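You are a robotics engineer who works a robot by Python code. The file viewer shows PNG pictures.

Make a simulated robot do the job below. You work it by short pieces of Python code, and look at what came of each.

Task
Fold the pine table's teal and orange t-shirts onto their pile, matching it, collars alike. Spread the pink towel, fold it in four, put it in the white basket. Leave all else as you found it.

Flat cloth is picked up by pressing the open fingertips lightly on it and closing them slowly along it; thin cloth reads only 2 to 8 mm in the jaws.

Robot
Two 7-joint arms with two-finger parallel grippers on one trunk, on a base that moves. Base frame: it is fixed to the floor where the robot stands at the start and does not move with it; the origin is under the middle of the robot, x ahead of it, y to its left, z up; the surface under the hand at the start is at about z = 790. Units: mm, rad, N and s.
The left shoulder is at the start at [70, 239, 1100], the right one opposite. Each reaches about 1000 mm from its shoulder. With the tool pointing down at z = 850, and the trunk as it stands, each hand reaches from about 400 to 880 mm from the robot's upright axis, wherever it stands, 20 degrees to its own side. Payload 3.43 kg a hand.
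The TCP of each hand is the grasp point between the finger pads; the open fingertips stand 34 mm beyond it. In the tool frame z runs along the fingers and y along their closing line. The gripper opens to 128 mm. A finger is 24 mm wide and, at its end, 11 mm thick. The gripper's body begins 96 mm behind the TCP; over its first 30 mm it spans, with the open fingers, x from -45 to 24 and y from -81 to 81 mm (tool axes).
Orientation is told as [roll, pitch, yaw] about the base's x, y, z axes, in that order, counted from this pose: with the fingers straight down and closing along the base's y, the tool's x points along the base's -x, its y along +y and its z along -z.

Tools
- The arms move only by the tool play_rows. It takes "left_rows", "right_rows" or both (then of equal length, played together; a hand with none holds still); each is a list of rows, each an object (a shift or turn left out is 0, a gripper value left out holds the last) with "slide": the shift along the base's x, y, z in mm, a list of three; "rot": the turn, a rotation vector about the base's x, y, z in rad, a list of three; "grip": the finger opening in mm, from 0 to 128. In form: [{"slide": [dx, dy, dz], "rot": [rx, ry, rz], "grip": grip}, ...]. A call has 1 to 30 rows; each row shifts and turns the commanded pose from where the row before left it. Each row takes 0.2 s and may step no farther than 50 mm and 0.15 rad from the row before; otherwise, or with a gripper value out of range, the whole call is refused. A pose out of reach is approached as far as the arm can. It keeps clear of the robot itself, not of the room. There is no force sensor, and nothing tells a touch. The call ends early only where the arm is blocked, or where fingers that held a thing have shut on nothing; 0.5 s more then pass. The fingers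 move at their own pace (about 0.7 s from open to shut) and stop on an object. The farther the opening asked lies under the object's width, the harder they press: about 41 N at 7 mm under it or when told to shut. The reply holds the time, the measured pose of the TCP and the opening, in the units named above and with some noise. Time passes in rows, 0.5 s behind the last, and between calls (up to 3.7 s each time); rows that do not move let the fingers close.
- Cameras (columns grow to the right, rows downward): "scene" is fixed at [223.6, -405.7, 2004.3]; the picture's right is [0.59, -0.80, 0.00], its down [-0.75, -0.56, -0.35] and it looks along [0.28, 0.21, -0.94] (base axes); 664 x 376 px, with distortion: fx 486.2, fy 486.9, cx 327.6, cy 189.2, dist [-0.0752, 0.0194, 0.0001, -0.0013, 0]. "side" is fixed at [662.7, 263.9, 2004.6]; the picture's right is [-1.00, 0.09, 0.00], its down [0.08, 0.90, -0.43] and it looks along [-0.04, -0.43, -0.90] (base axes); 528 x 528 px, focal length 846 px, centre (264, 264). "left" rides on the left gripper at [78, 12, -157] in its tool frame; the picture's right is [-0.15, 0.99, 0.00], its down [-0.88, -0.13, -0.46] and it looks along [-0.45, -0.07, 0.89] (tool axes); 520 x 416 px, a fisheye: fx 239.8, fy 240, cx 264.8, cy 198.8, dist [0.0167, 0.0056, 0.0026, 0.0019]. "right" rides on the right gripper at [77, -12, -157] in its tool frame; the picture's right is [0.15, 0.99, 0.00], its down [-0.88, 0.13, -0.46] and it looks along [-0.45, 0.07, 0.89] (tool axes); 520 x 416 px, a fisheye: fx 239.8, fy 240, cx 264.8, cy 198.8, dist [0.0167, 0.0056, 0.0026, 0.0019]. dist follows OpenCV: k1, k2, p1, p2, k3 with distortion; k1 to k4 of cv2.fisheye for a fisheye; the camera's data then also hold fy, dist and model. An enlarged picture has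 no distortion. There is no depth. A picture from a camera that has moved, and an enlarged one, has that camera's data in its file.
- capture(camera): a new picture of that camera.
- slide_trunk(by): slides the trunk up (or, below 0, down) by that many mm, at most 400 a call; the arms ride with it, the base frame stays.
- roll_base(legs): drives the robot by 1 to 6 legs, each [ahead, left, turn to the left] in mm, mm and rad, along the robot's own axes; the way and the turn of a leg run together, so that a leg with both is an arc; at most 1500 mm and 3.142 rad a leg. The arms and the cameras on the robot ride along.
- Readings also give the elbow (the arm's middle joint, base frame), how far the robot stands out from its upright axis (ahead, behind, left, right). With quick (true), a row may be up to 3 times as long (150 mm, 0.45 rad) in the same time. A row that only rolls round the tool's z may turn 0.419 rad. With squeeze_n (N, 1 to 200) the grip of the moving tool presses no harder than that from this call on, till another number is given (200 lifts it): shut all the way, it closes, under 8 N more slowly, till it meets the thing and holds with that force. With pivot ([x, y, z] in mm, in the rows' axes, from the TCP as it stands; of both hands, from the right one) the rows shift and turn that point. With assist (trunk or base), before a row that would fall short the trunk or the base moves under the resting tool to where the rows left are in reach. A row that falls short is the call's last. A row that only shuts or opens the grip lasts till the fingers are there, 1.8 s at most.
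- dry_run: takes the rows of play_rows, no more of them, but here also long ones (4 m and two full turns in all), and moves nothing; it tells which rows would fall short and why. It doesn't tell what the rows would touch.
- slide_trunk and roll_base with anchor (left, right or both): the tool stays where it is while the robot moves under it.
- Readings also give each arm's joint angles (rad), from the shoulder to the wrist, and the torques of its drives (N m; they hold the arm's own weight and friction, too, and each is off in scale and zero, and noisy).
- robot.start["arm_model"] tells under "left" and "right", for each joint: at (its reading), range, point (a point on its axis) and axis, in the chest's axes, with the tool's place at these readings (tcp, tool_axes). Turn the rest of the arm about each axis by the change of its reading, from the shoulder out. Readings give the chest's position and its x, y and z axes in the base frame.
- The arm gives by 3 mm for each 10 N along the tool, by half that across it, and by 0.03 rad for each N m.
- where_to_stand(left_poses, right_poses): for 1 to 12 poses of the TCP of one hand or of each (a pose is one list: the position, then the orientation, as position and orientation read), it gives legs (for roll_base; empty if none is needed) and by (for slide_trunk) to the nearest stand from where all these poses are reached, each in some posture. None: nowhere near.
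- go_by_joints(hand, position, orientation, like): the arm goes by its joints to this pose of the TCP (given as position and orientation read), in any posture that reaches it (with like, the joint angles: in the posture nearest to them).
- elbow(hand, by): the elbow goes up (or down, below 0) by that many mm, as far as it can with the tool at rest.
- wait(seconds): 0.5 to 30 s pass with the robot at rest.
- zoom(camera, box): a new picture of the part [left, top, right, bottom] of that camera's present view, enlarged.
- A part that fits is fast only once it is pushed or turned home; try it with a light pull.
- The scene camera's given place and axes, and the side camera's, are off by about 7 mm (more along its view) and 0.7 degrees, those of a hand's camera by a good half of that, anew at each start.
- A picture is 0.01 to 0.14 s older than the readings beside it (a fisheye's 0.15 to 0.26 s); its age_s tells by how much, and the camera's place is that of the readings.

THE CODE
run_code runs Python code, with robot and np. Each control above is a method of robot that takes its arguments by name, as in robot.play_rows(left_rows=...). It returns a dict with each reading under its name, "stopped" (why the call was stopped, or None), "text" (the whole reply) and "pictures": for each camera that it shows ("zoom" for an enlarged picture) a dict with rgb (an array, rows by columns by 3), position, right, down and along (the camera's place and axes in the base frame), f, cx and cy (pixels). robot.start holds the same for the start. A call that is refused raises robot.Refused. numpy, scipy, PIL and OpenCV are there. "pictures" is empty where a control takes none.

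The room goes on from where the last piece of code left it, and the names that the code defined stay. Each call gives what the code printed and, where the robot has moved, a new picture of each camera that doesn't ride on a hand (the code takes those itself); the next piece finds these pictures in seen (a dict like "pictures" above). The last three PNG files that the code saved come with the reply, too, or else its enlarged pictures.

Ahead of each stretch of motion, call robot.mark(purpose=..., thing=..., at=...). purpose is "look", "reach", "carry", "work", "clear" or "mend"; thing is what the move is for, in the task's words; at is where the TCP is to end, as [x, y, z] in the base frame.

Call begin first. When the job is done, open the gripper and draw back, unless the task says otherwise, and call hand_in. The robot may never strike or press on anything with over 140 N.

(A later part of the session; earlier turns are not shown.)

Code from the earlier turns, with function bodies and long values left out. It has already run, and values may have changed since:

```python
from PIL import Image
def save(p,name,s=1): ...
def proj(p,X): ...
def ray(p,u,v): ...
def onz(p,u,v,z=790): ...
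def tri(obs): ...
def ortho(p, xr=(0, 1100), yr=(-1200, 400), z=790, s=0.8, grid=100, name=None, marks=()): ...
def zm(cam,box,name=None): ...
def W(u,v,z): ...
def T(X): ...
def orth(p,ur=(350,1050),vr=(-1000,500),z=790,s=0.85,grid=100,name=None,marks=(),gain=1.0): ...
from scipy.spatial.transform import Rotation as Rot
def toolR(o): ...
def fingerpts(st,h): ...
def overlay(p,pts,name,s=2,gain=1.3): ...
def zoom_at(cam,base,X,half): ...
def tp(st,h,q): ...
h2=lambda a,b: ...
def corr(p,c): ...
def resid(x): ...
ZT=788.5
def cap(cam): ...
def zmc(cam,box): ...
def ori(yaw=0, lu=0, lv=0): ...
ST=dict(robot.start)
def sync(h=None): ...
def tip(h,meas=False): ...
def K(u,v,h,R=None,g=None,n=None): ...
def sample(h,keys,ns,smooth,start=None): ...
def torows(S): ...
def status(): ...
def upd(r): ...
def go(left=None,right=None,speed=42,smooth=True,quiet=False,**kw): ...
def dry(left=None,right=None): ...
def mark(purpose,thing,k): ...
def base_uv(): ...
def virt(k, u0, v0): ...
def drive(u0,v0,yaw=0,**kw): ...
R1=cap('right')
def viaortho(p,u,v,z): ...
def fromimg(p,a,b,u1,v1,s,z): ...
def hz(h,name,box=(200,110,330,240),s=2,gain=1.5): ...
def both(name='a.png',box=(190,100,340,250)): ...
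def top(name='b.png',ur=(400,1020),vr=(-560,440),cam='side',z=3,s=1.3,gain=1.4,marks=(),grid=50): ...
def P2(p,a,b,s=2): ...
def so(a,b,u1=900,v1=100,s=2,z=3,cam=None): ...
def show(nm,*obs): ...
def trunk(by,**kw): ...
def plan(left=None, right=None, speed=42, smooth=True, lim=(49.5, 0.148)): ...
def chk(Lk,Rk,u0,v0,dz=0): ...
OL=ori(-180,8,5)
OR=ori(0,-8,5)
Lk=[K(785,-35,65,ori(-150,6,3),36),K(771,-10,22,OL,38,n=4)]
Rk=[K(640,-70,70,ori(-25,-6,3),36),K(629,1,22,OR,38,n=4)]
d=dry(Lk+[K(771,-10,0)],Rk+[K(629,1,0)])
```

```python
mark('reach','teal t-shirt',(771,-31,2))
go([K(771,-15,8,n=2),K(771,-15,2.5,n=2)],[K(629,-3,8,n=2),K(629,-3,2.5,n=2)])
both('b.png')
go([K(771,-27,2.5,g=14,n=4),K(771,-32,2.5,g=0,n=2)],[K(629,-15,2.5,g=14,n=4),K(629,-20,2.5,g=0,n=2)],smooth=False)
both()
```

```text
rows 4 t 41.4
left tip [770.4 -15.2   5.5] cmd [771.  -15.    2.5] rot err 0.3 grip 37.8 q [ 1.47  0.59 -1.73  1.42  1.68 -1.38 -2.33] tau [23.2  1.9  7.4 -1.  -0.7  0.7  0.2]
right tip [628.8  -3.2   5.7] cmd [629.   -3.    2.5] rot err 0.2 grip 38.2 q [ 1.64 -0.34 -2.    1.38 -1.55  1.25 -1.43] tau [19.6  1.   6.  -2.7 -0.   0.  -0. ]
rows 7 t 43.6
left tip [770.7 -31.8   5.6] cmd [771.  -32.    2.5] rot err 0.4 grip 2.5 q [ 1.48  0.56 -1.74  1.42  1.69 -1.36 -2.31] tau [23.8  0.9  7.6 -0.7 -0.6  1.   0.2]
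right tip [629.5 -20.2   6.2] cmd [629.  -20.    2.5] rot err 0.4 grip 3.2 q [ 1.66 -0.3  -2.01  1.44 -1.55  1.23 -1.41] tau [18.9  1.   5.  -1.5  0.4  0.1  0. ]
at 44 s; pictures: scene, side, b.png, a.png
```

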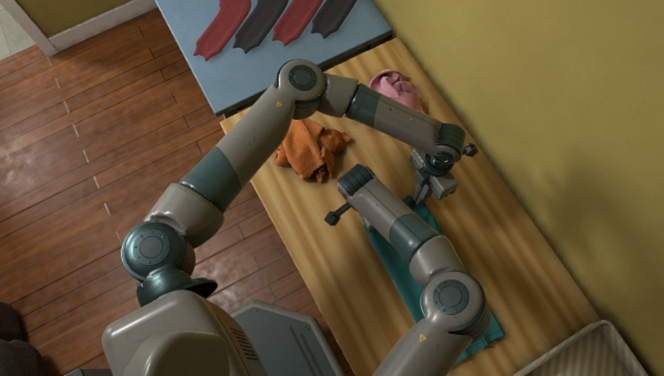

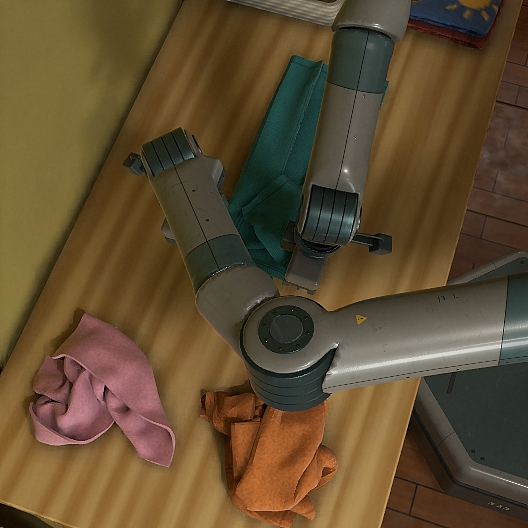

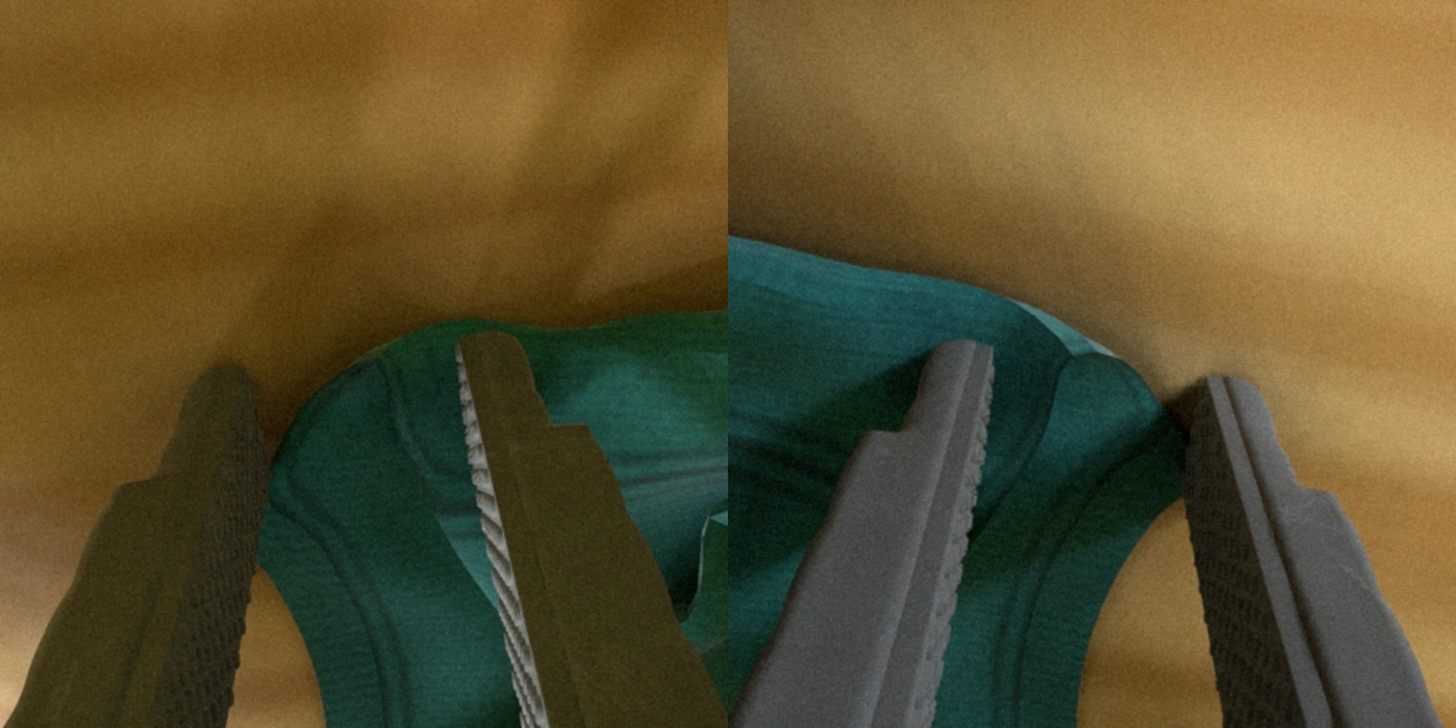

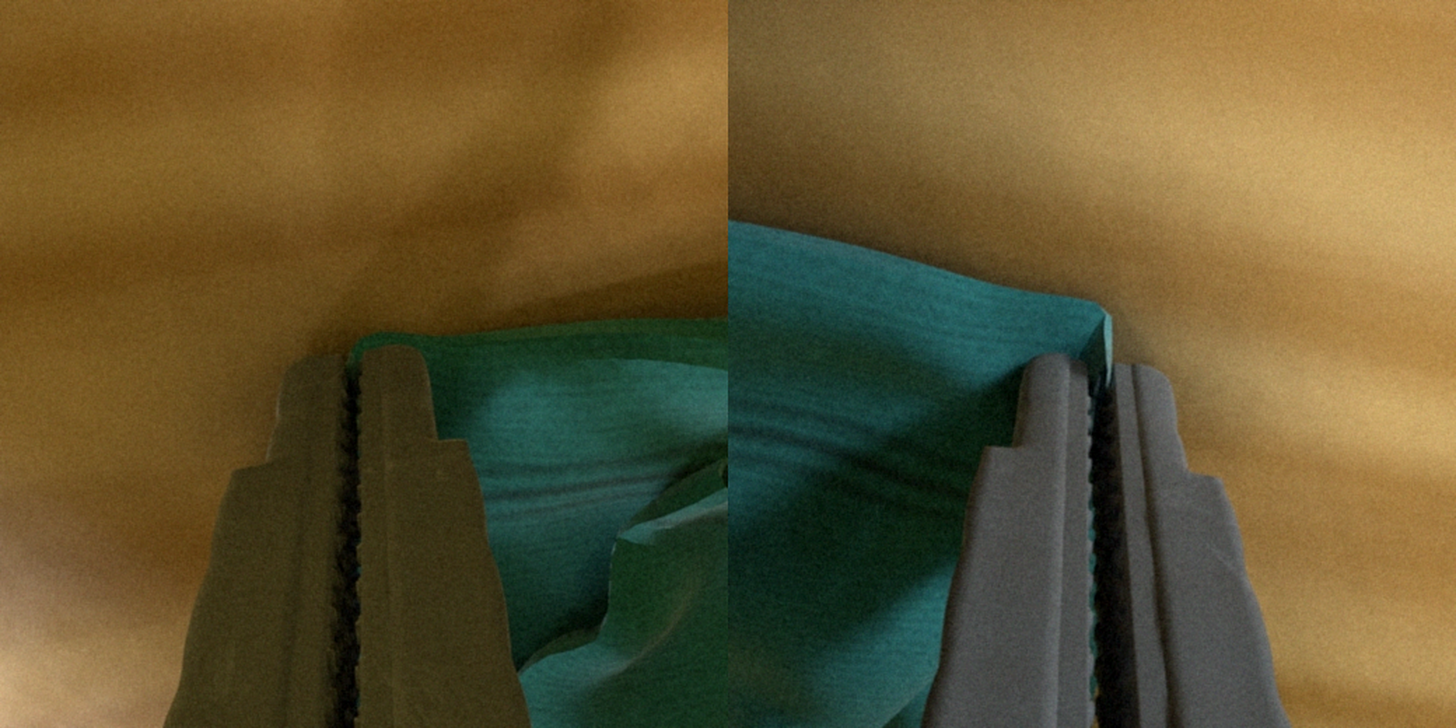

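```python
mark('work','teal t-shirt',(759,-395,34))
go([K(770,-45,55,ori(-180,8,-3),n=3),K(766,-88,115,ori(-180,8,-15),n=3)],[K(627,-36,55,ori(0,-8,-3)),K(622,-84,115,ori(0,-8,-15))])
save(cap('left'),'a.png',1.5)
r=drive(117,-468)
save(cap('left'),'b.png',1.5);save(cap('right'),'c.png',1.5)
```

```text
rows 6 t 45.9
left tip [765.8 -87.5 115.6] cmd [766. -88. 115.] rot err 0.3 grip 2.5 q [ 1.69  0.3  -1.81  1.38  1.71 -1.69 -2.09] tau [28.   1.1  8.5 -2.5 -0.6  0.3  0.2]
right tip [622.5 -83.8 115.5] cmd [622. -84. 115.] rot err 0.4 grip 2.9 q [ 1.8   0.1  -1.86  1.92 -1.66  1.03 -1.29] tau [22.7  2.4  8.5 -1.9  0.  -0.2 -0. ]
leg [   0.7   -246.148    0.001] stopped None base (array([ 120.664, -461.645]), np.float64(-0.33718519062539604))
left tip [ 765.6 -334.4  116.3] cmd [ 765.6 -334.4  116.3] rot err 0.0 grip 2.5 q [ 1.69  0.3  -1.81  1.38  1.71 -1.69 -2.09] tau [27.9  0.7  7.8 -3.2 -0.8  0.4  0.3]
right tip [ 621.9 -330.5  116.1] cmd [ 621.9 -330.5  116.1] rot err 0.0 grip 2.9 q [ 1.8   0.1  -1.86  1.92 -1.66  1.02 -1.29] tau [21.8  1.7  8.6 -2.  -0.1 -0.4 -0.1]
at 49 s; pictures: scene, side, a.png, b.png, c.png
```

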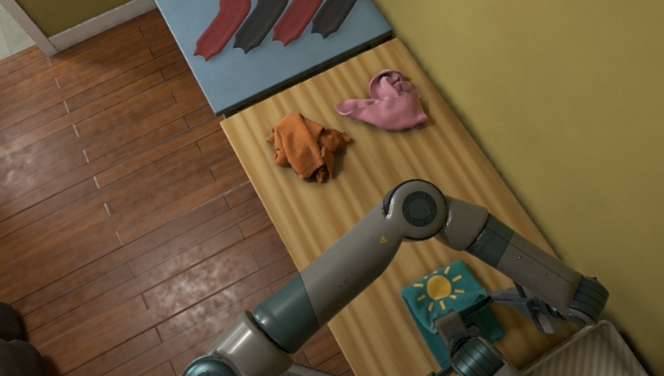

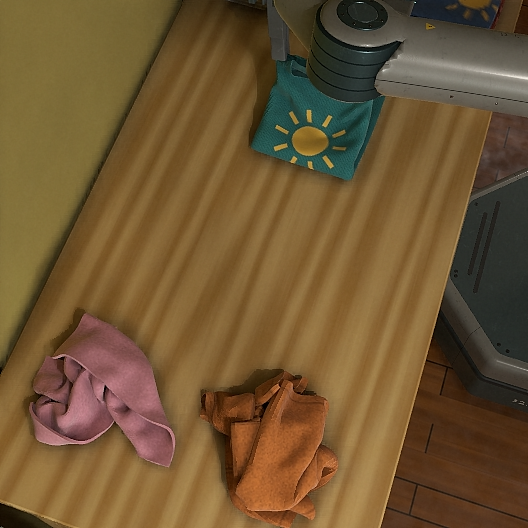

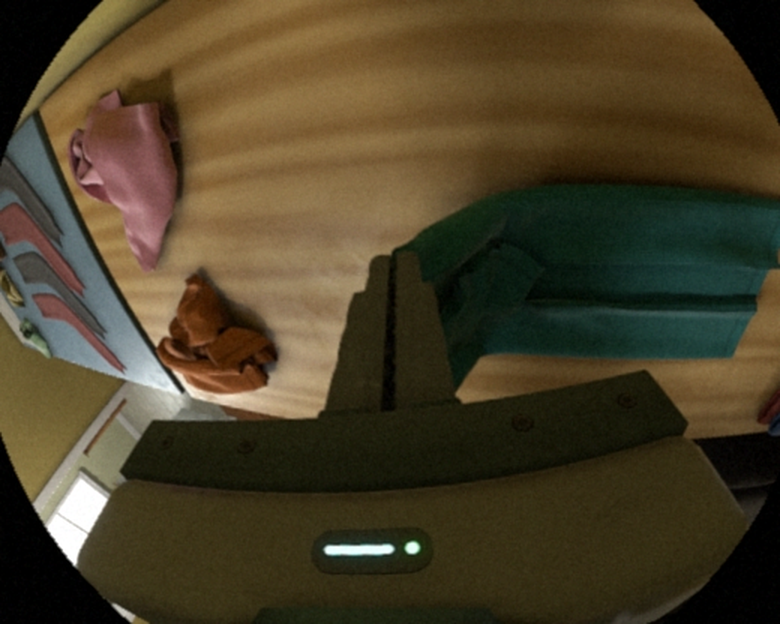

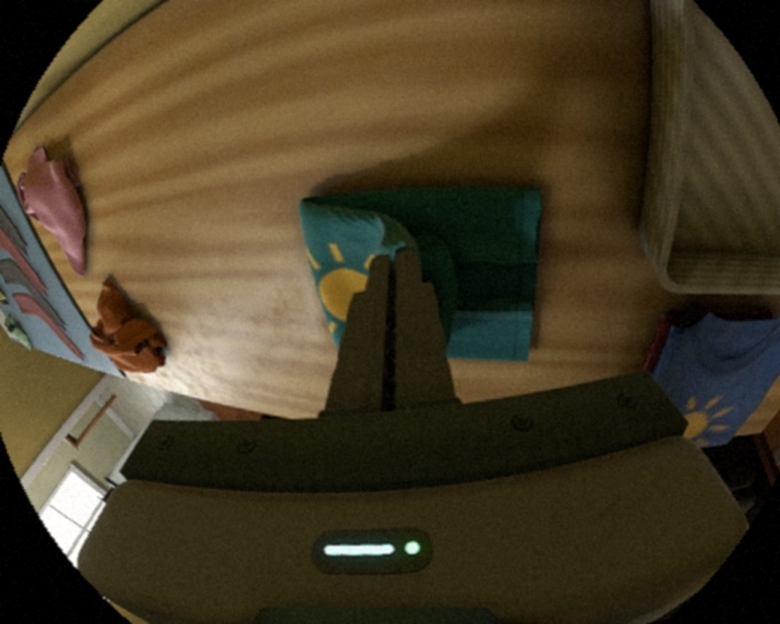

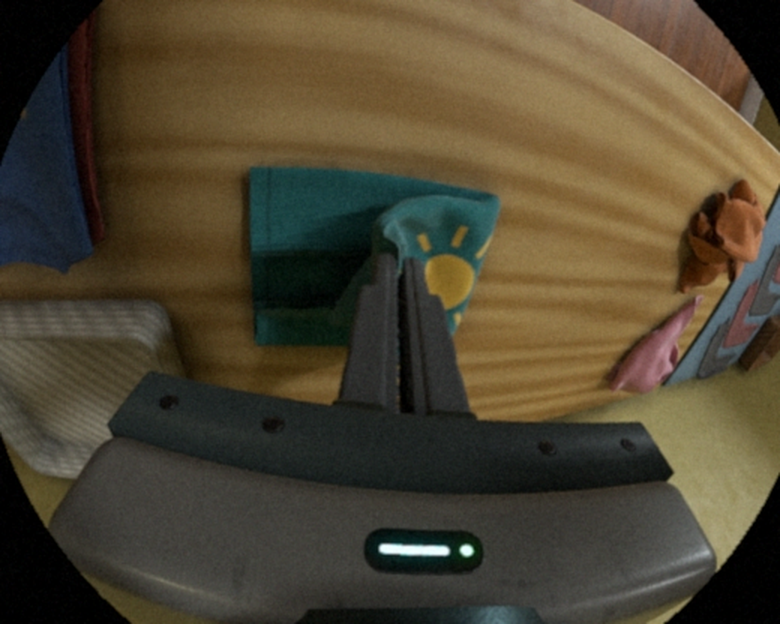

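```python
def hortho(name,ur,vr,z=5,s=2,hs=('left','right'),box=(60,0,460,300),gain=1.6,marks=()):
    ims=[]
    for h in hs:
        orth(zmc(h,box),ur,vr,ZT+z,s,grid=50,name='tmp.jpg',gain=gain,marks=marks);ims.append(np.array(Image.open('tmp.jpg')))
    Image.fromarray(np.hstack(ims)).save(name)
hortho('c.png',(550,850),(-500,-150))
go([K(762,-372,78,ori(-180,8,-30),n=3),K(759,-395,34,ori(-180,8,-42),n=3)],[K(619,-372,78,ori(0,-8,-30)),K(617,-397,34,ori(0,-8,-42))])
both(box=(160,70,370,280))
top(vr=(-500,-150),ur=(550,850),s=3);
```

```text
rows 6 t 51.3
left tip [ 759.1 -395.4   34.1] cmd [ 759. -395.   34.] rot err 0.2 grip 2.5 q [ 1.52 -0.14 -2.02  0.95  1.57 -1.9  -2.08] tau [27.8  0.4  6.3 -3.8 -0.9  0.   0.3]
right tip [ 617.2 -396.6   34.2] cmd [ 617. -397.   34.] rot err 0.2 grip 2.9 q [ 1.46  0.53 -1.9   2.11 -2.18  0.59 -1.31] tau [20.4 -0.3  8.3  1.6 -0.2 -0.7  0. ]
at 52 s; pictures: scene, side, c.png, a.png, b.png
```

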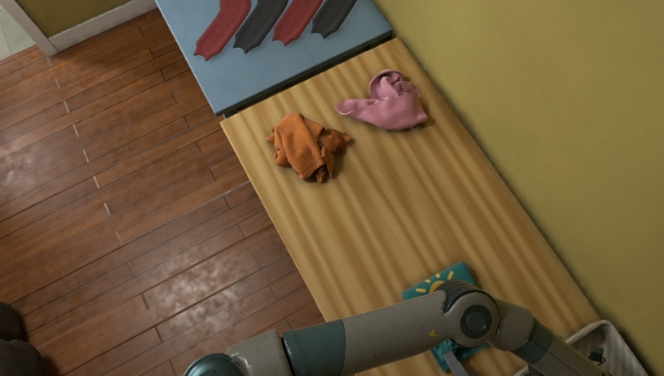

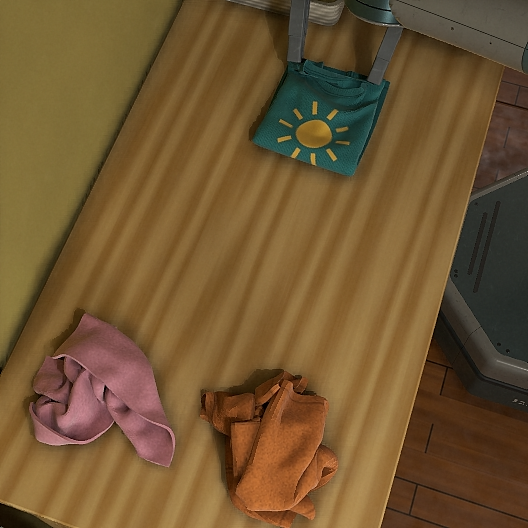

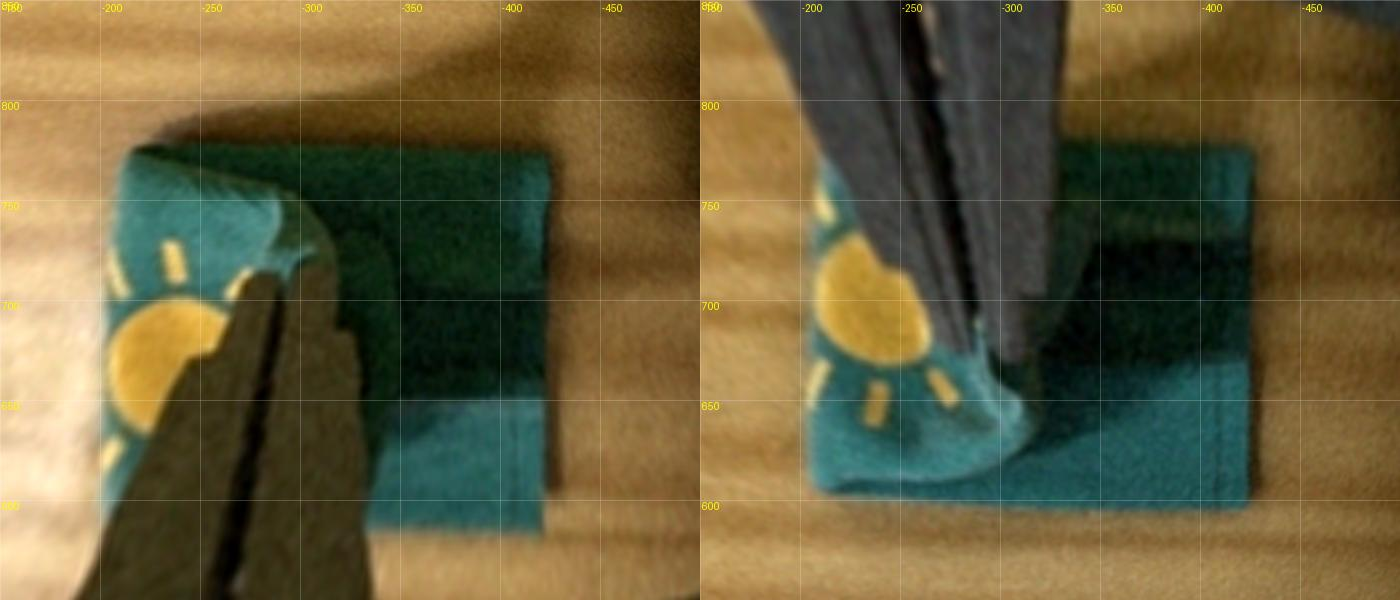

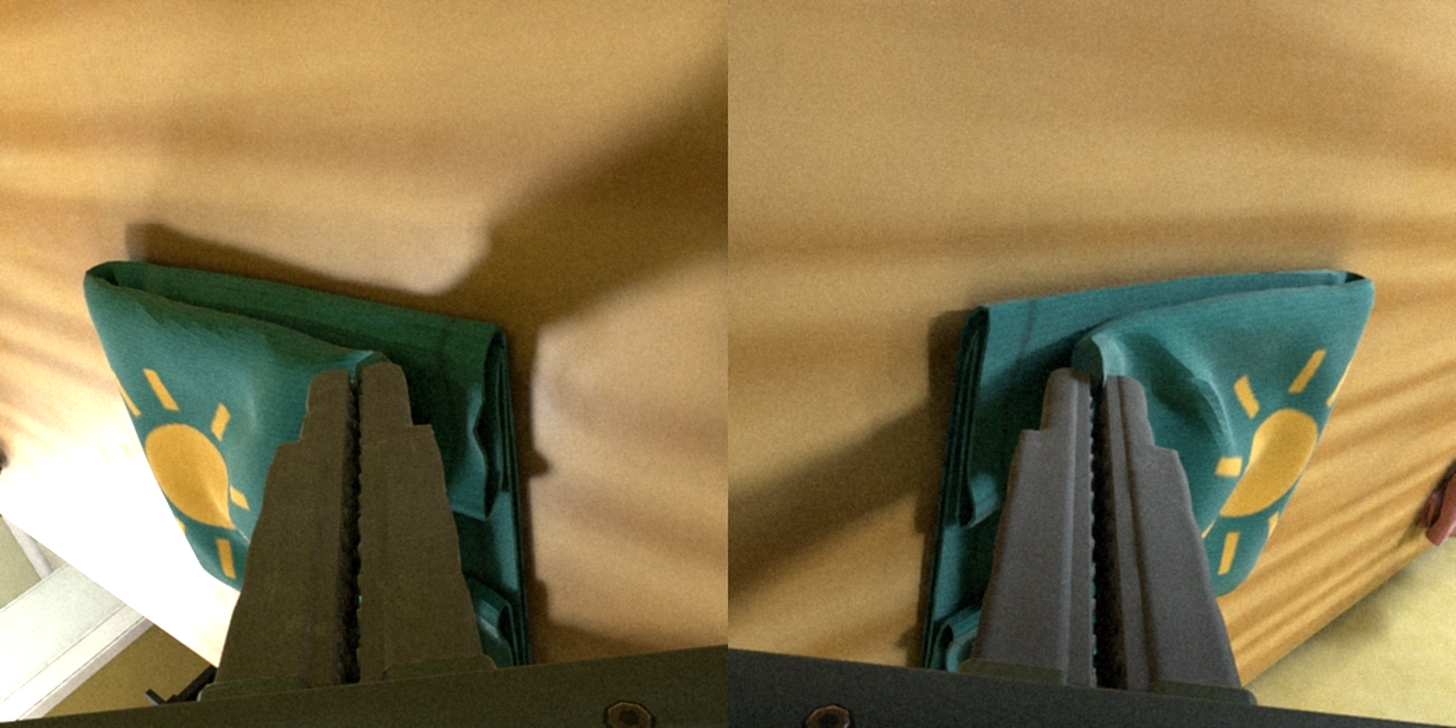

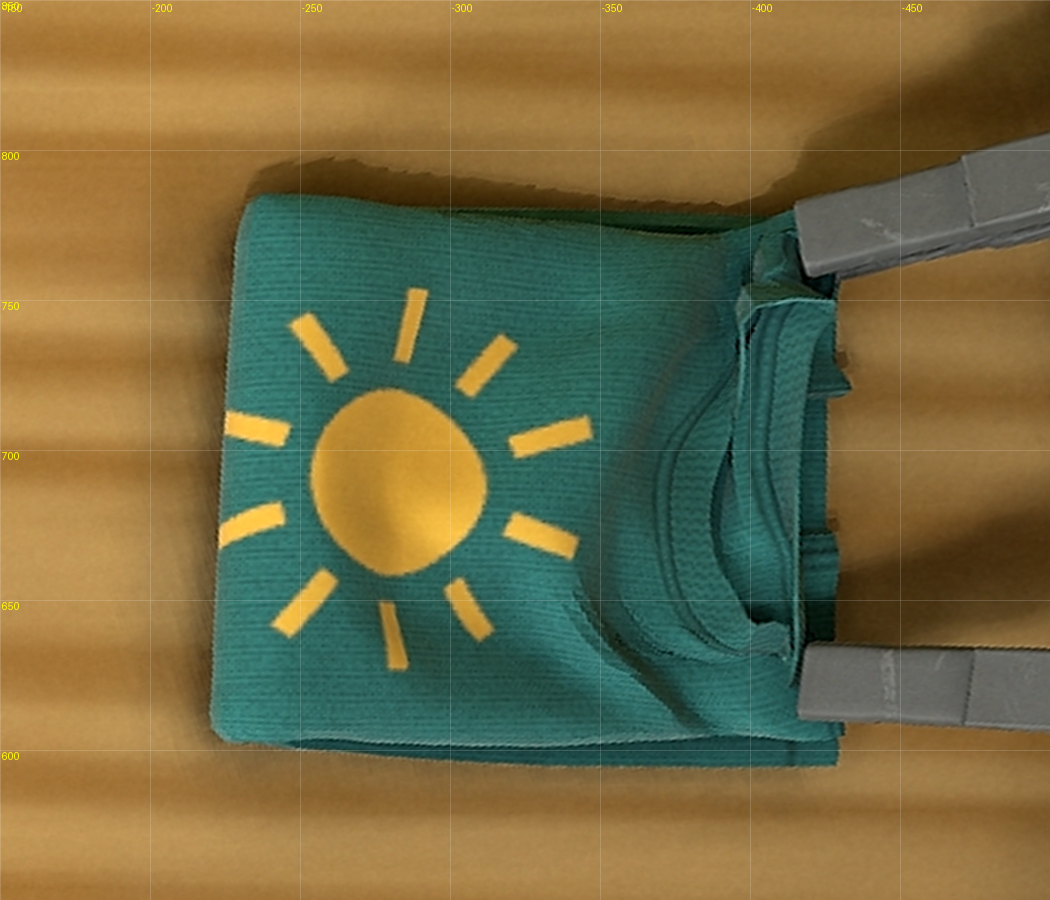

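```python
mark('work','teal t-shirt',(759,-448,28))
go([K(759,-395,34,g=20,n=2),K(759,-412,29,ori(-180,8,-18),26,n=4),K(759,-448,26,ori(-180,8,-8),26,n=4)],
   [K(617,-397,34,g=20,n=2),K(617,-414,29,ori(0,-8,-18),26,n=4),K(617,-452,26,ori(0,-8,-8),26,n=4)])
both(box=(160,70,370,280))
top(vr=(-500,-150),ur=(550,850),s=3);
hortho('c.png',(550,850),(-500,-150),z=15)
```

```text
rows 10 t 59.8
left tip [ 758.3 -447.2   25.3] cmd [ 759. -448.   26.] rot err 0.3 grip 24.5 q [ 1.53  0.13 -1.79  1.24  1.66 -1.53 -2.04] tau [27.9  1.1  8.9 -2.  -0.5  0.5  0.2]
right tip [ 617.4 -450.6   26.5] cmd [ 617. -452.   26.] rot err 0.3 grip 24.5 q [ 1.7   0.27 -2.02  2.06 -1.85  1.04 -1.28] tau [22.   0.1  7.8 -0.6 -0.1 -0.1 -0. ]
at 60 s; pictures: scene, side, a.png, b.png, c.png
```

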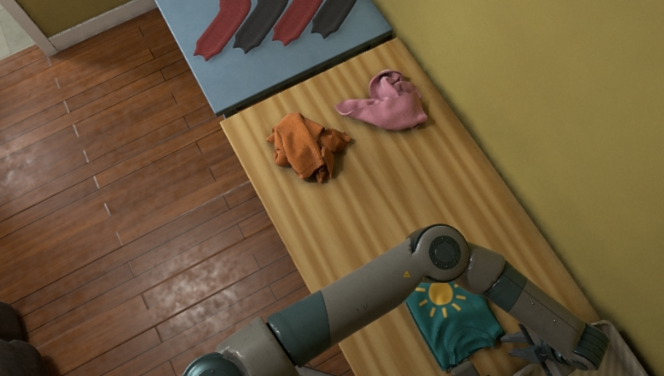

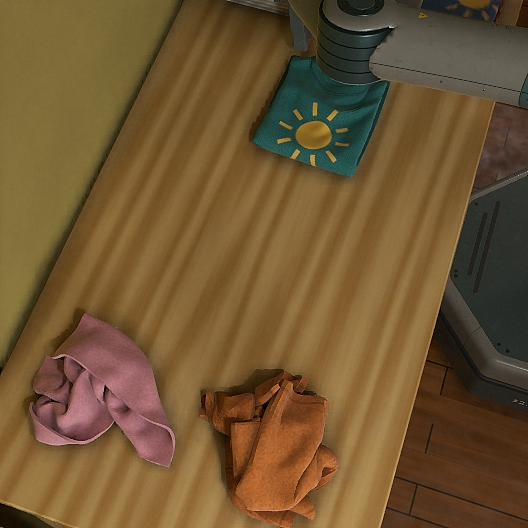

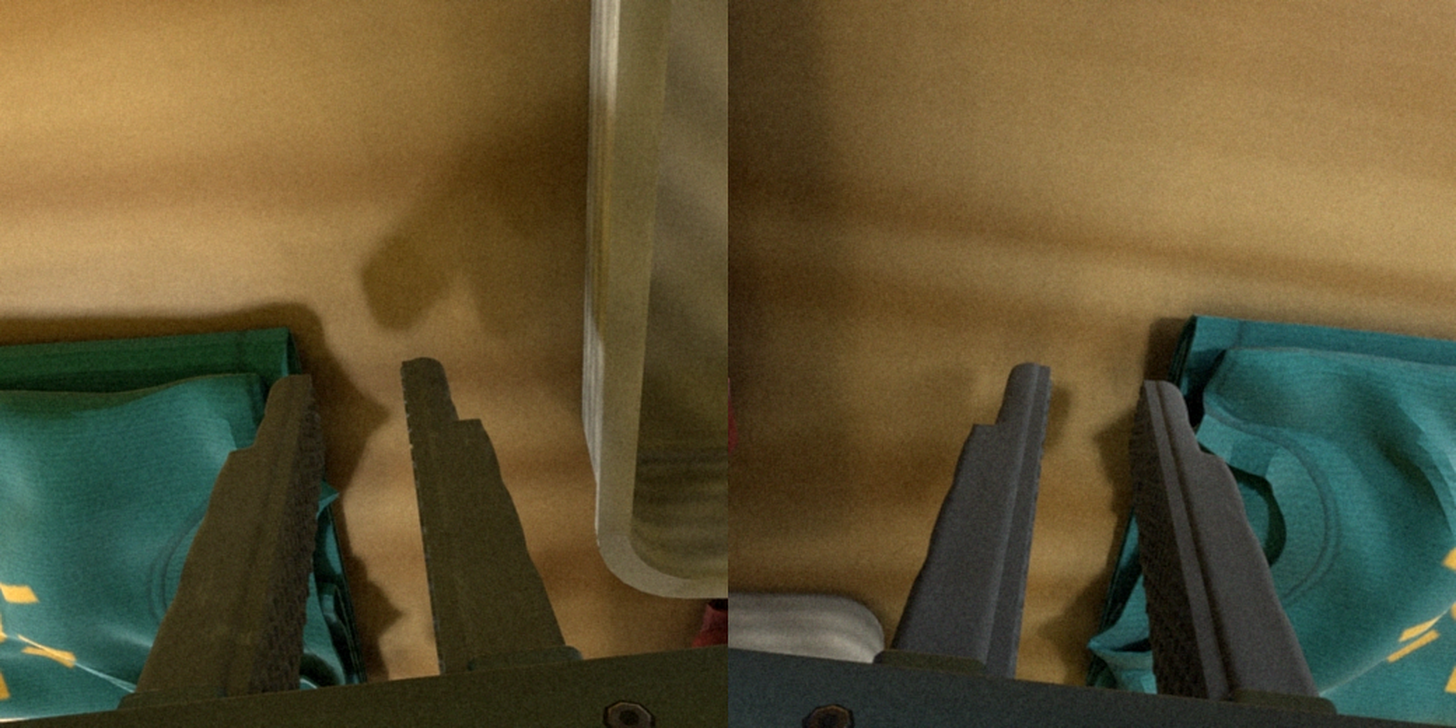

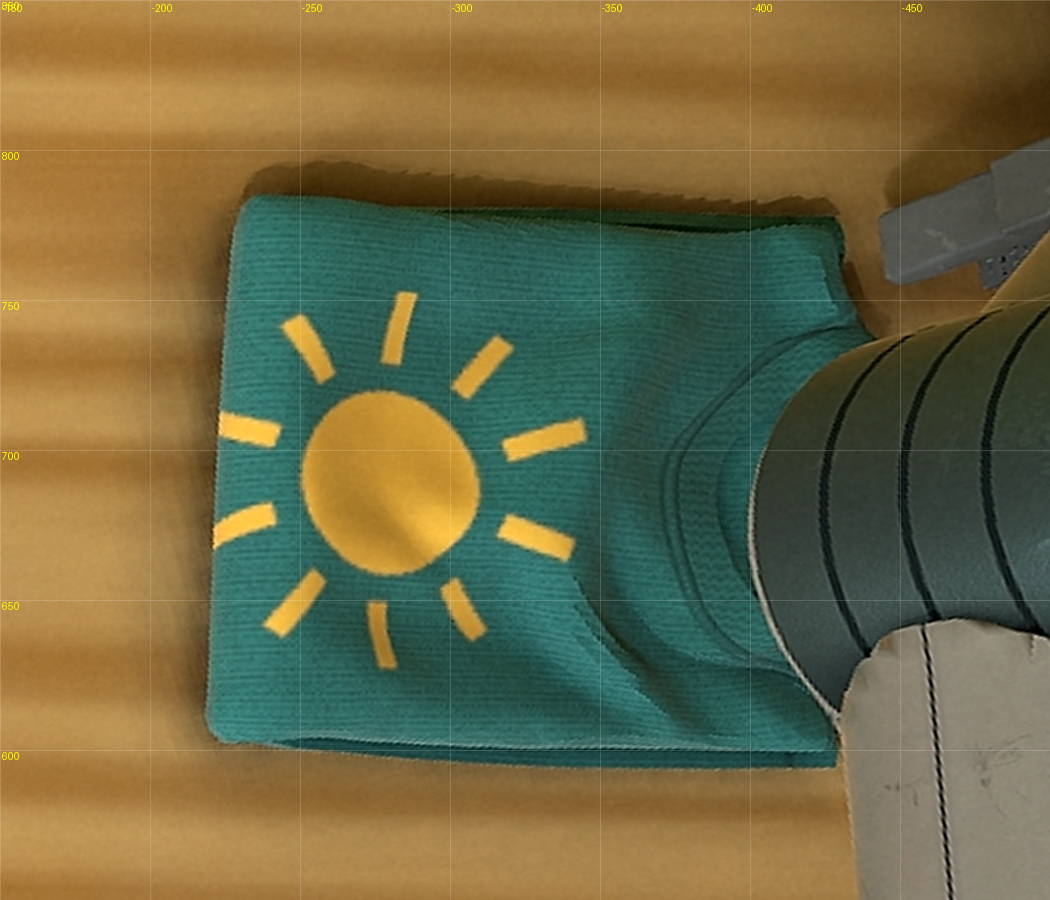

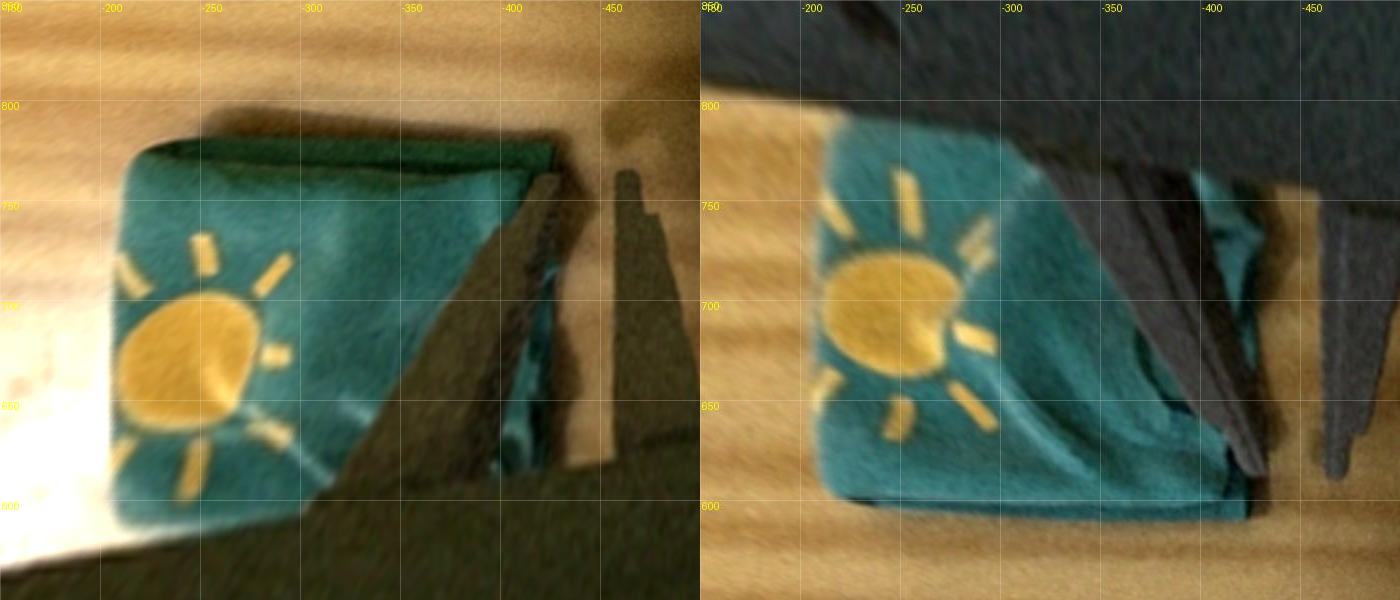

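```python
def rz(deg): return Rot.from_euler('z',np.radians(deg)).as_matrix()
show('sun',so(393,482,850,-150,3),(zmc('left',(60,0,460,300)),)+tuple(proj(zmc('left',(60,0,460,300)),W(669,-245,ZT+15))))
for psi,turn in ((-20,90),(-25,85),(-30,90),(-35,90)):
    GL=ori(-160,8,-10);GR=ori(psi,-8,-10)
    Lk=[K(752,-404,0,GL),K(744,-300,230,GL),K(640,-440,280,rz(45)@GL),K(480,-581,270,rz(90)@GL),K(625,-581,50,rz(90)@GL)]
    Rk=[K(617,-404,0,GR),K(625,-300,230,GR),K(557,-523,280,rz(turn/2)@GR),K(480,-699,270,rz(turn)@GR),K(625,-699,50,rz(turn)@GR)]
    print(psi,turn);dry(Lk,Rk)
```

```text
sun [ 684.8 -264.1   29.4] [array([ 0.2, -0.1]), array([-0.2, -0.2])]
-20 90
right hand would fall short: row 5 (row 5: joint 6, 7 at its end (1 is at the shoulder); short by 133.0 mm and 0.0 rad; another posture of the arm reaches the last pose; with assist the robot looks for a place from which the rows are in reach)
-25 85
right hand would fall short: row 5 (row 5: joint 7 at its end (1 is at the shoulder); short by 63.0 mm and 0.0 rad; another posture of the arm reaches the last pose; with assist the robot looks for a place from which the rows are in reach)
-30 90
right hand would fall short: row 5 (row 5: joint 6, 7 at its end (1 is at the shoulder); short by 56.0 mm and 0.017 rad; another posture of the arm reaches the last pose; with assist the robot looks for a place from which the rows are in reach)
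-35 90
right hand would fall short: row 5 (row 5: joint 7 at its end (1 is at the shoulder); short by 17.0 mm and 0.0 rad; another posture of the arm reaches the last pose; with assist the robot looks for a place from which the rows are in reach)
at 60 s; pictures: scene, side, 210_zoom.png, 211_zoom.png
```

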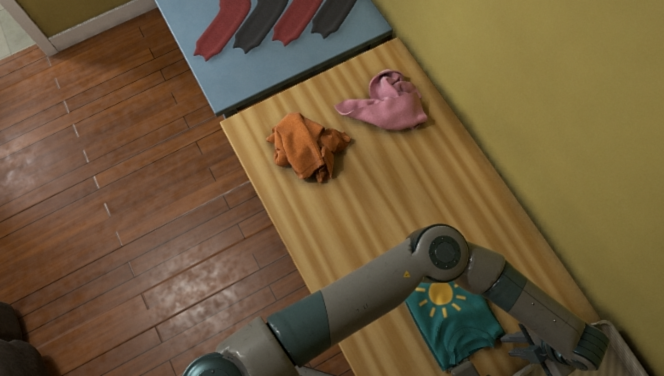

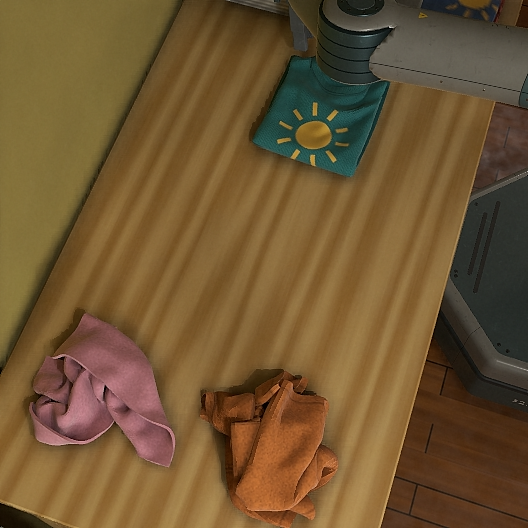

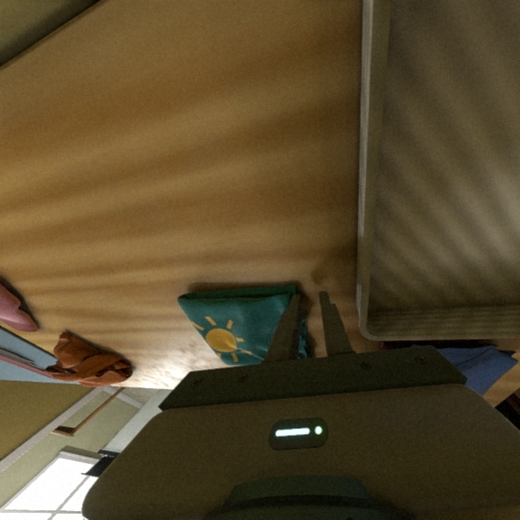

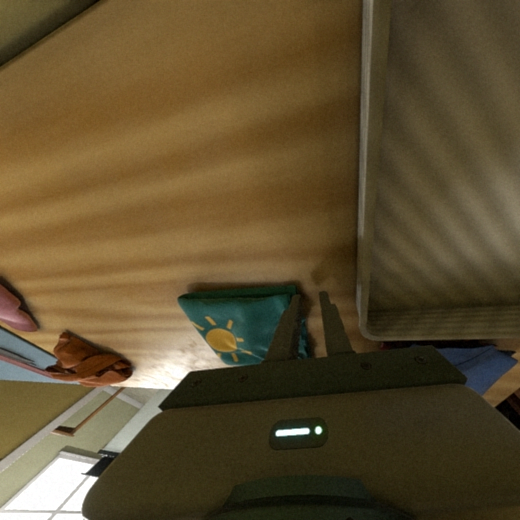

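```python
GL=ori(-168,8,-10);GR=ori(-25,-8,-10)
mark('reach','teal t-shirt',(753,-376,3))
go([K(758,-425,48,GL,50,n=3),K(758,-401.5,36,g=56,n=2),K(758,-401.5,12,n=2),K(758,-401.5,6,n=2)],
   [K(616,-428,48,GR,50,n=3),K(616,-404.5,36,g=56,n=2),K(616,-404.5,12,n=2),K(616,-404.5,6,n=2)])
both(box=(170,80,360,270))
```

```text
rows 10 t 62.1
left tip [ 757.5 -400.1   10.2] cmd [ 758.  -401.5    6. ] rot err 0.2 grip 56.2 q [ 1.53  0.2  -1.82  1.3   1.64 -1.52 -1.84] tau [23.1  0.2  7.  -2.  -0.5  1.2  0.3]
right tip [ 616.  -402.7   10.3] cmd [ 616.  -404.5    6. ] rot err 0.5 grip 56.5 q [ 1.63  0.19 -1.97  1.98 -1.88  1.07 -0.83] tau [18.4 -1.1  5.4 -0.1  0.2 -0.4  0. ]
at 62 s; pictures: scene, side, a.png
```

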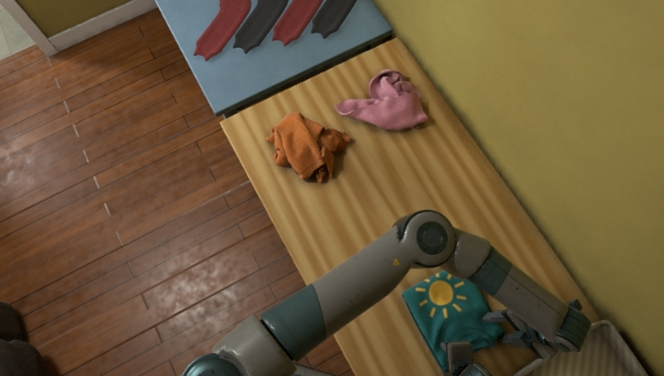

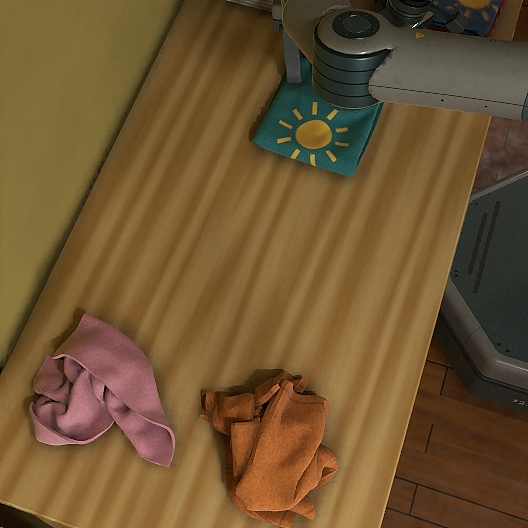

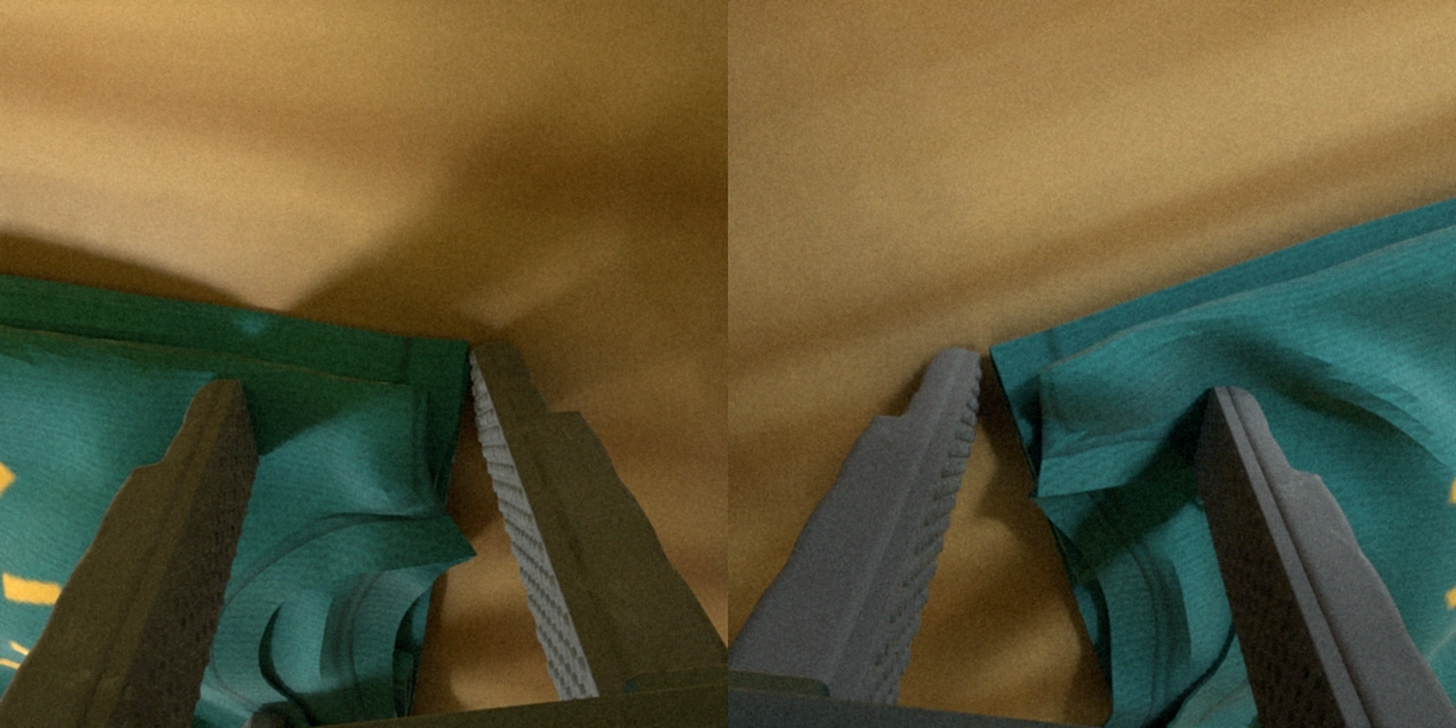

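```python
GL=ori(-168,8,-3.5);GR=ori(-25,-8,-2)
def pinch(tips,Rs,g0,h0,h1,drag=0,n=6):
    # tips: {hand:(u,v,(du,dv) inward)}; the inner finger stays still
    out={}
    for h,(u,v,d) in tips.items():
        d=np.array(d,float);d/=np.linalg.norm(d);s1=(g0-14)/2;s2=(g0-4)/2-drag;s1*=s2/((g0-4)/2)
        out[h]=[K(u+d[0]*s1,v+d[1]*s1,h0+(h1-h0)*.8,Rs.get(h),14,n=n),K(u+d[0]*s2,v+d[1]*s2,h1,None,0,n=2)]
    return out
go([K(758,-401.5,4,GL,n=2)],[K(616,-404.5,4,GR,n=2)])
go(**pinch({'left':(758,-401.5,(-.21,.98)),'right':(616,-404.5,(.42,.906))},{},56,4,2,n=7),smooth=False)
both(box=(170,80,360,270))
top(vr=(-500,-150),ur=(550,850),s=3);
```

```text
rows 2 t 63.9
left tip [ 757.6 -399.8    6.4] cmd [ 758.  -401.5    4. ] rot err 0.5 grip 54.0 q [ 1.51  0.27 -1.78  1.34  1.65 -1.46 -1.86] tau [24.2  0.6  7.  -1.2 -0.6  1.2  0.2]
right tip [ 616.1 -401.6    6.8] cmd [ 616.  -404.5    4. ] rot err 0.6 grip 56.5 q [ 1.65  0.1  -1.98  1.92 -1.8   1.16 -0.83] tau [19.5  0.6  5.7 -0.6  0.  -0.1 -0. ]
rows 10 t 70.9
left tip [ 752.5 -377.4    8.2] cmd [ 752.6 -376.1    2. ] rot err 0.2 grip 8.6 q [ 1.52  0.32 -1.8   1.4   1.65 -1.44 -1.87] tau [21.6  3.3  5.  -1.9 -1.2  0.2  0.2]
right tip [ 626.9 -379.6    8.6] cmd [ 626.9 -380.9    2. ] rot err 0.2 grip 7.6 q [ 1.64  0.05 -1.97  1.84 -1.77  1.17 -0.87] tau [17.4 -0.8  4.5 -1.3 -0.1 -0.7 -0. ]
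at 71 s; pictures: scene, side, a.png, b.png
```

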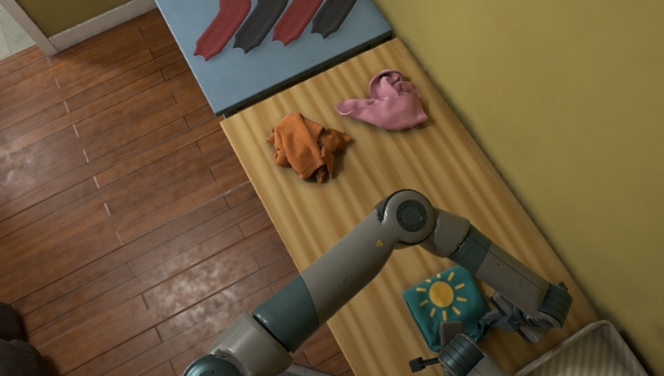

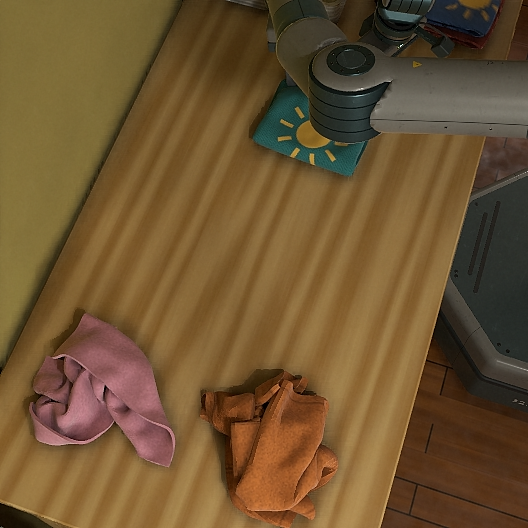

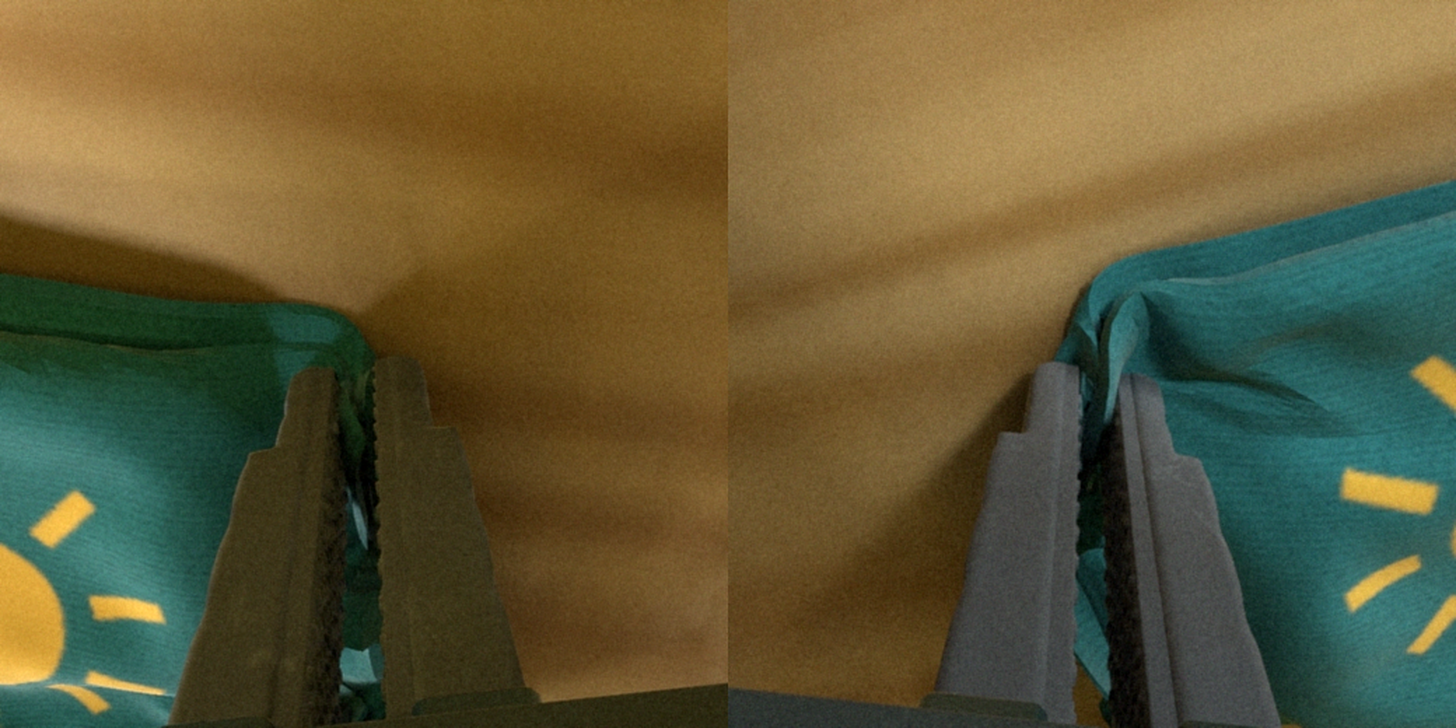

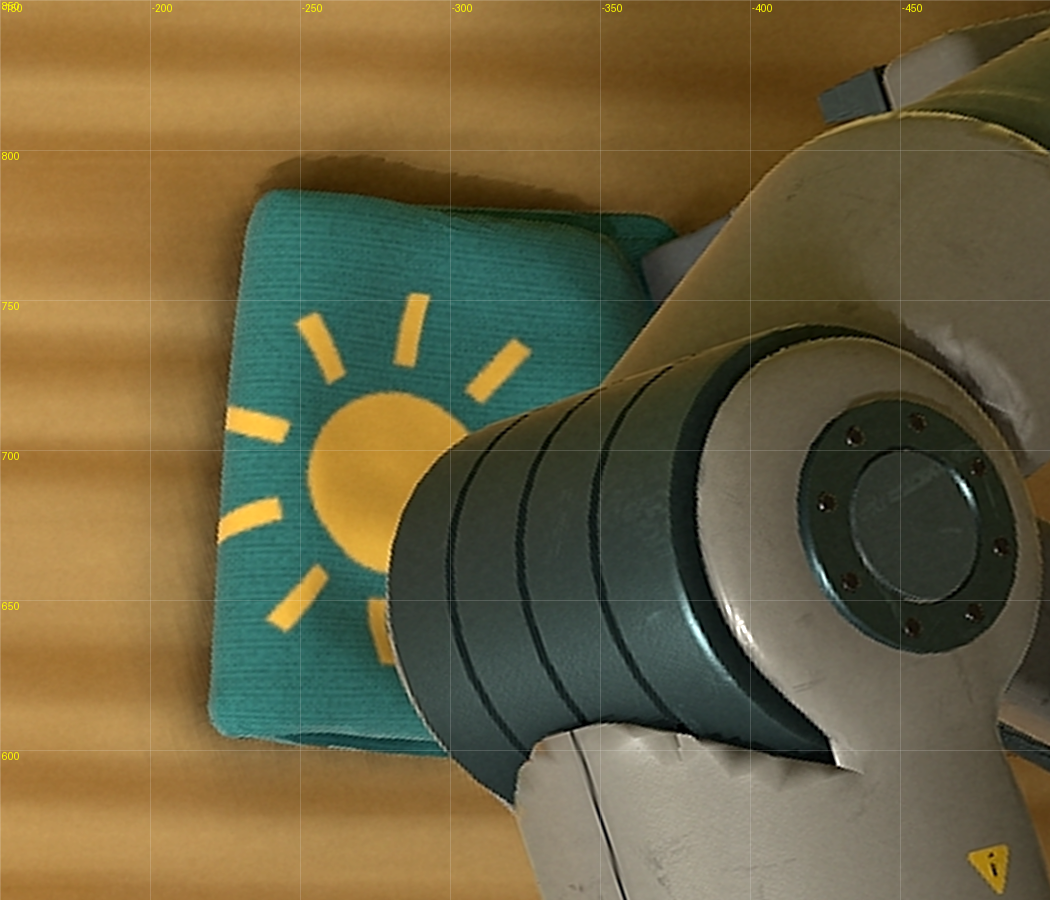

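```python
mark('carry','teal t-shirt',(753,-315,130))
go([K(753,-365,55,n=3),K(754,-325,135,n=3)],[K(627,-369,55),K(627,-329,135)])
save(cap('left'),'a.png',2);save(cap('right'),'b.png',2)
save(zmc('side',[220,0,420,200]),'c.png',2)
```

```text
rows 6 t 73.6
left tip [ 753.3 -323.7  134.5] cmd [ 754. -325.  135.] rot err 0.2 grip 8.6 q [ 1.69  0.45 -1.72  1.5   1.77 -1.6  -1.9 ] tau [28.3  0.6  9.6 -2.4 -0.4  0.6  0.4]
right tip [ 626.9 -326.5  134.9] cmd [ 627. -329.  135.] rot err 0.1 grip 7.2 q [ 1.82 -0.02 -1.8   1.76 -1.52  1.3  -0.93] tau [22.1  3.3  8.4 -2.3  0.  -0.1 -0.1]
at 74 s; pictures: scene, side, a.png, b.png, c.png
```

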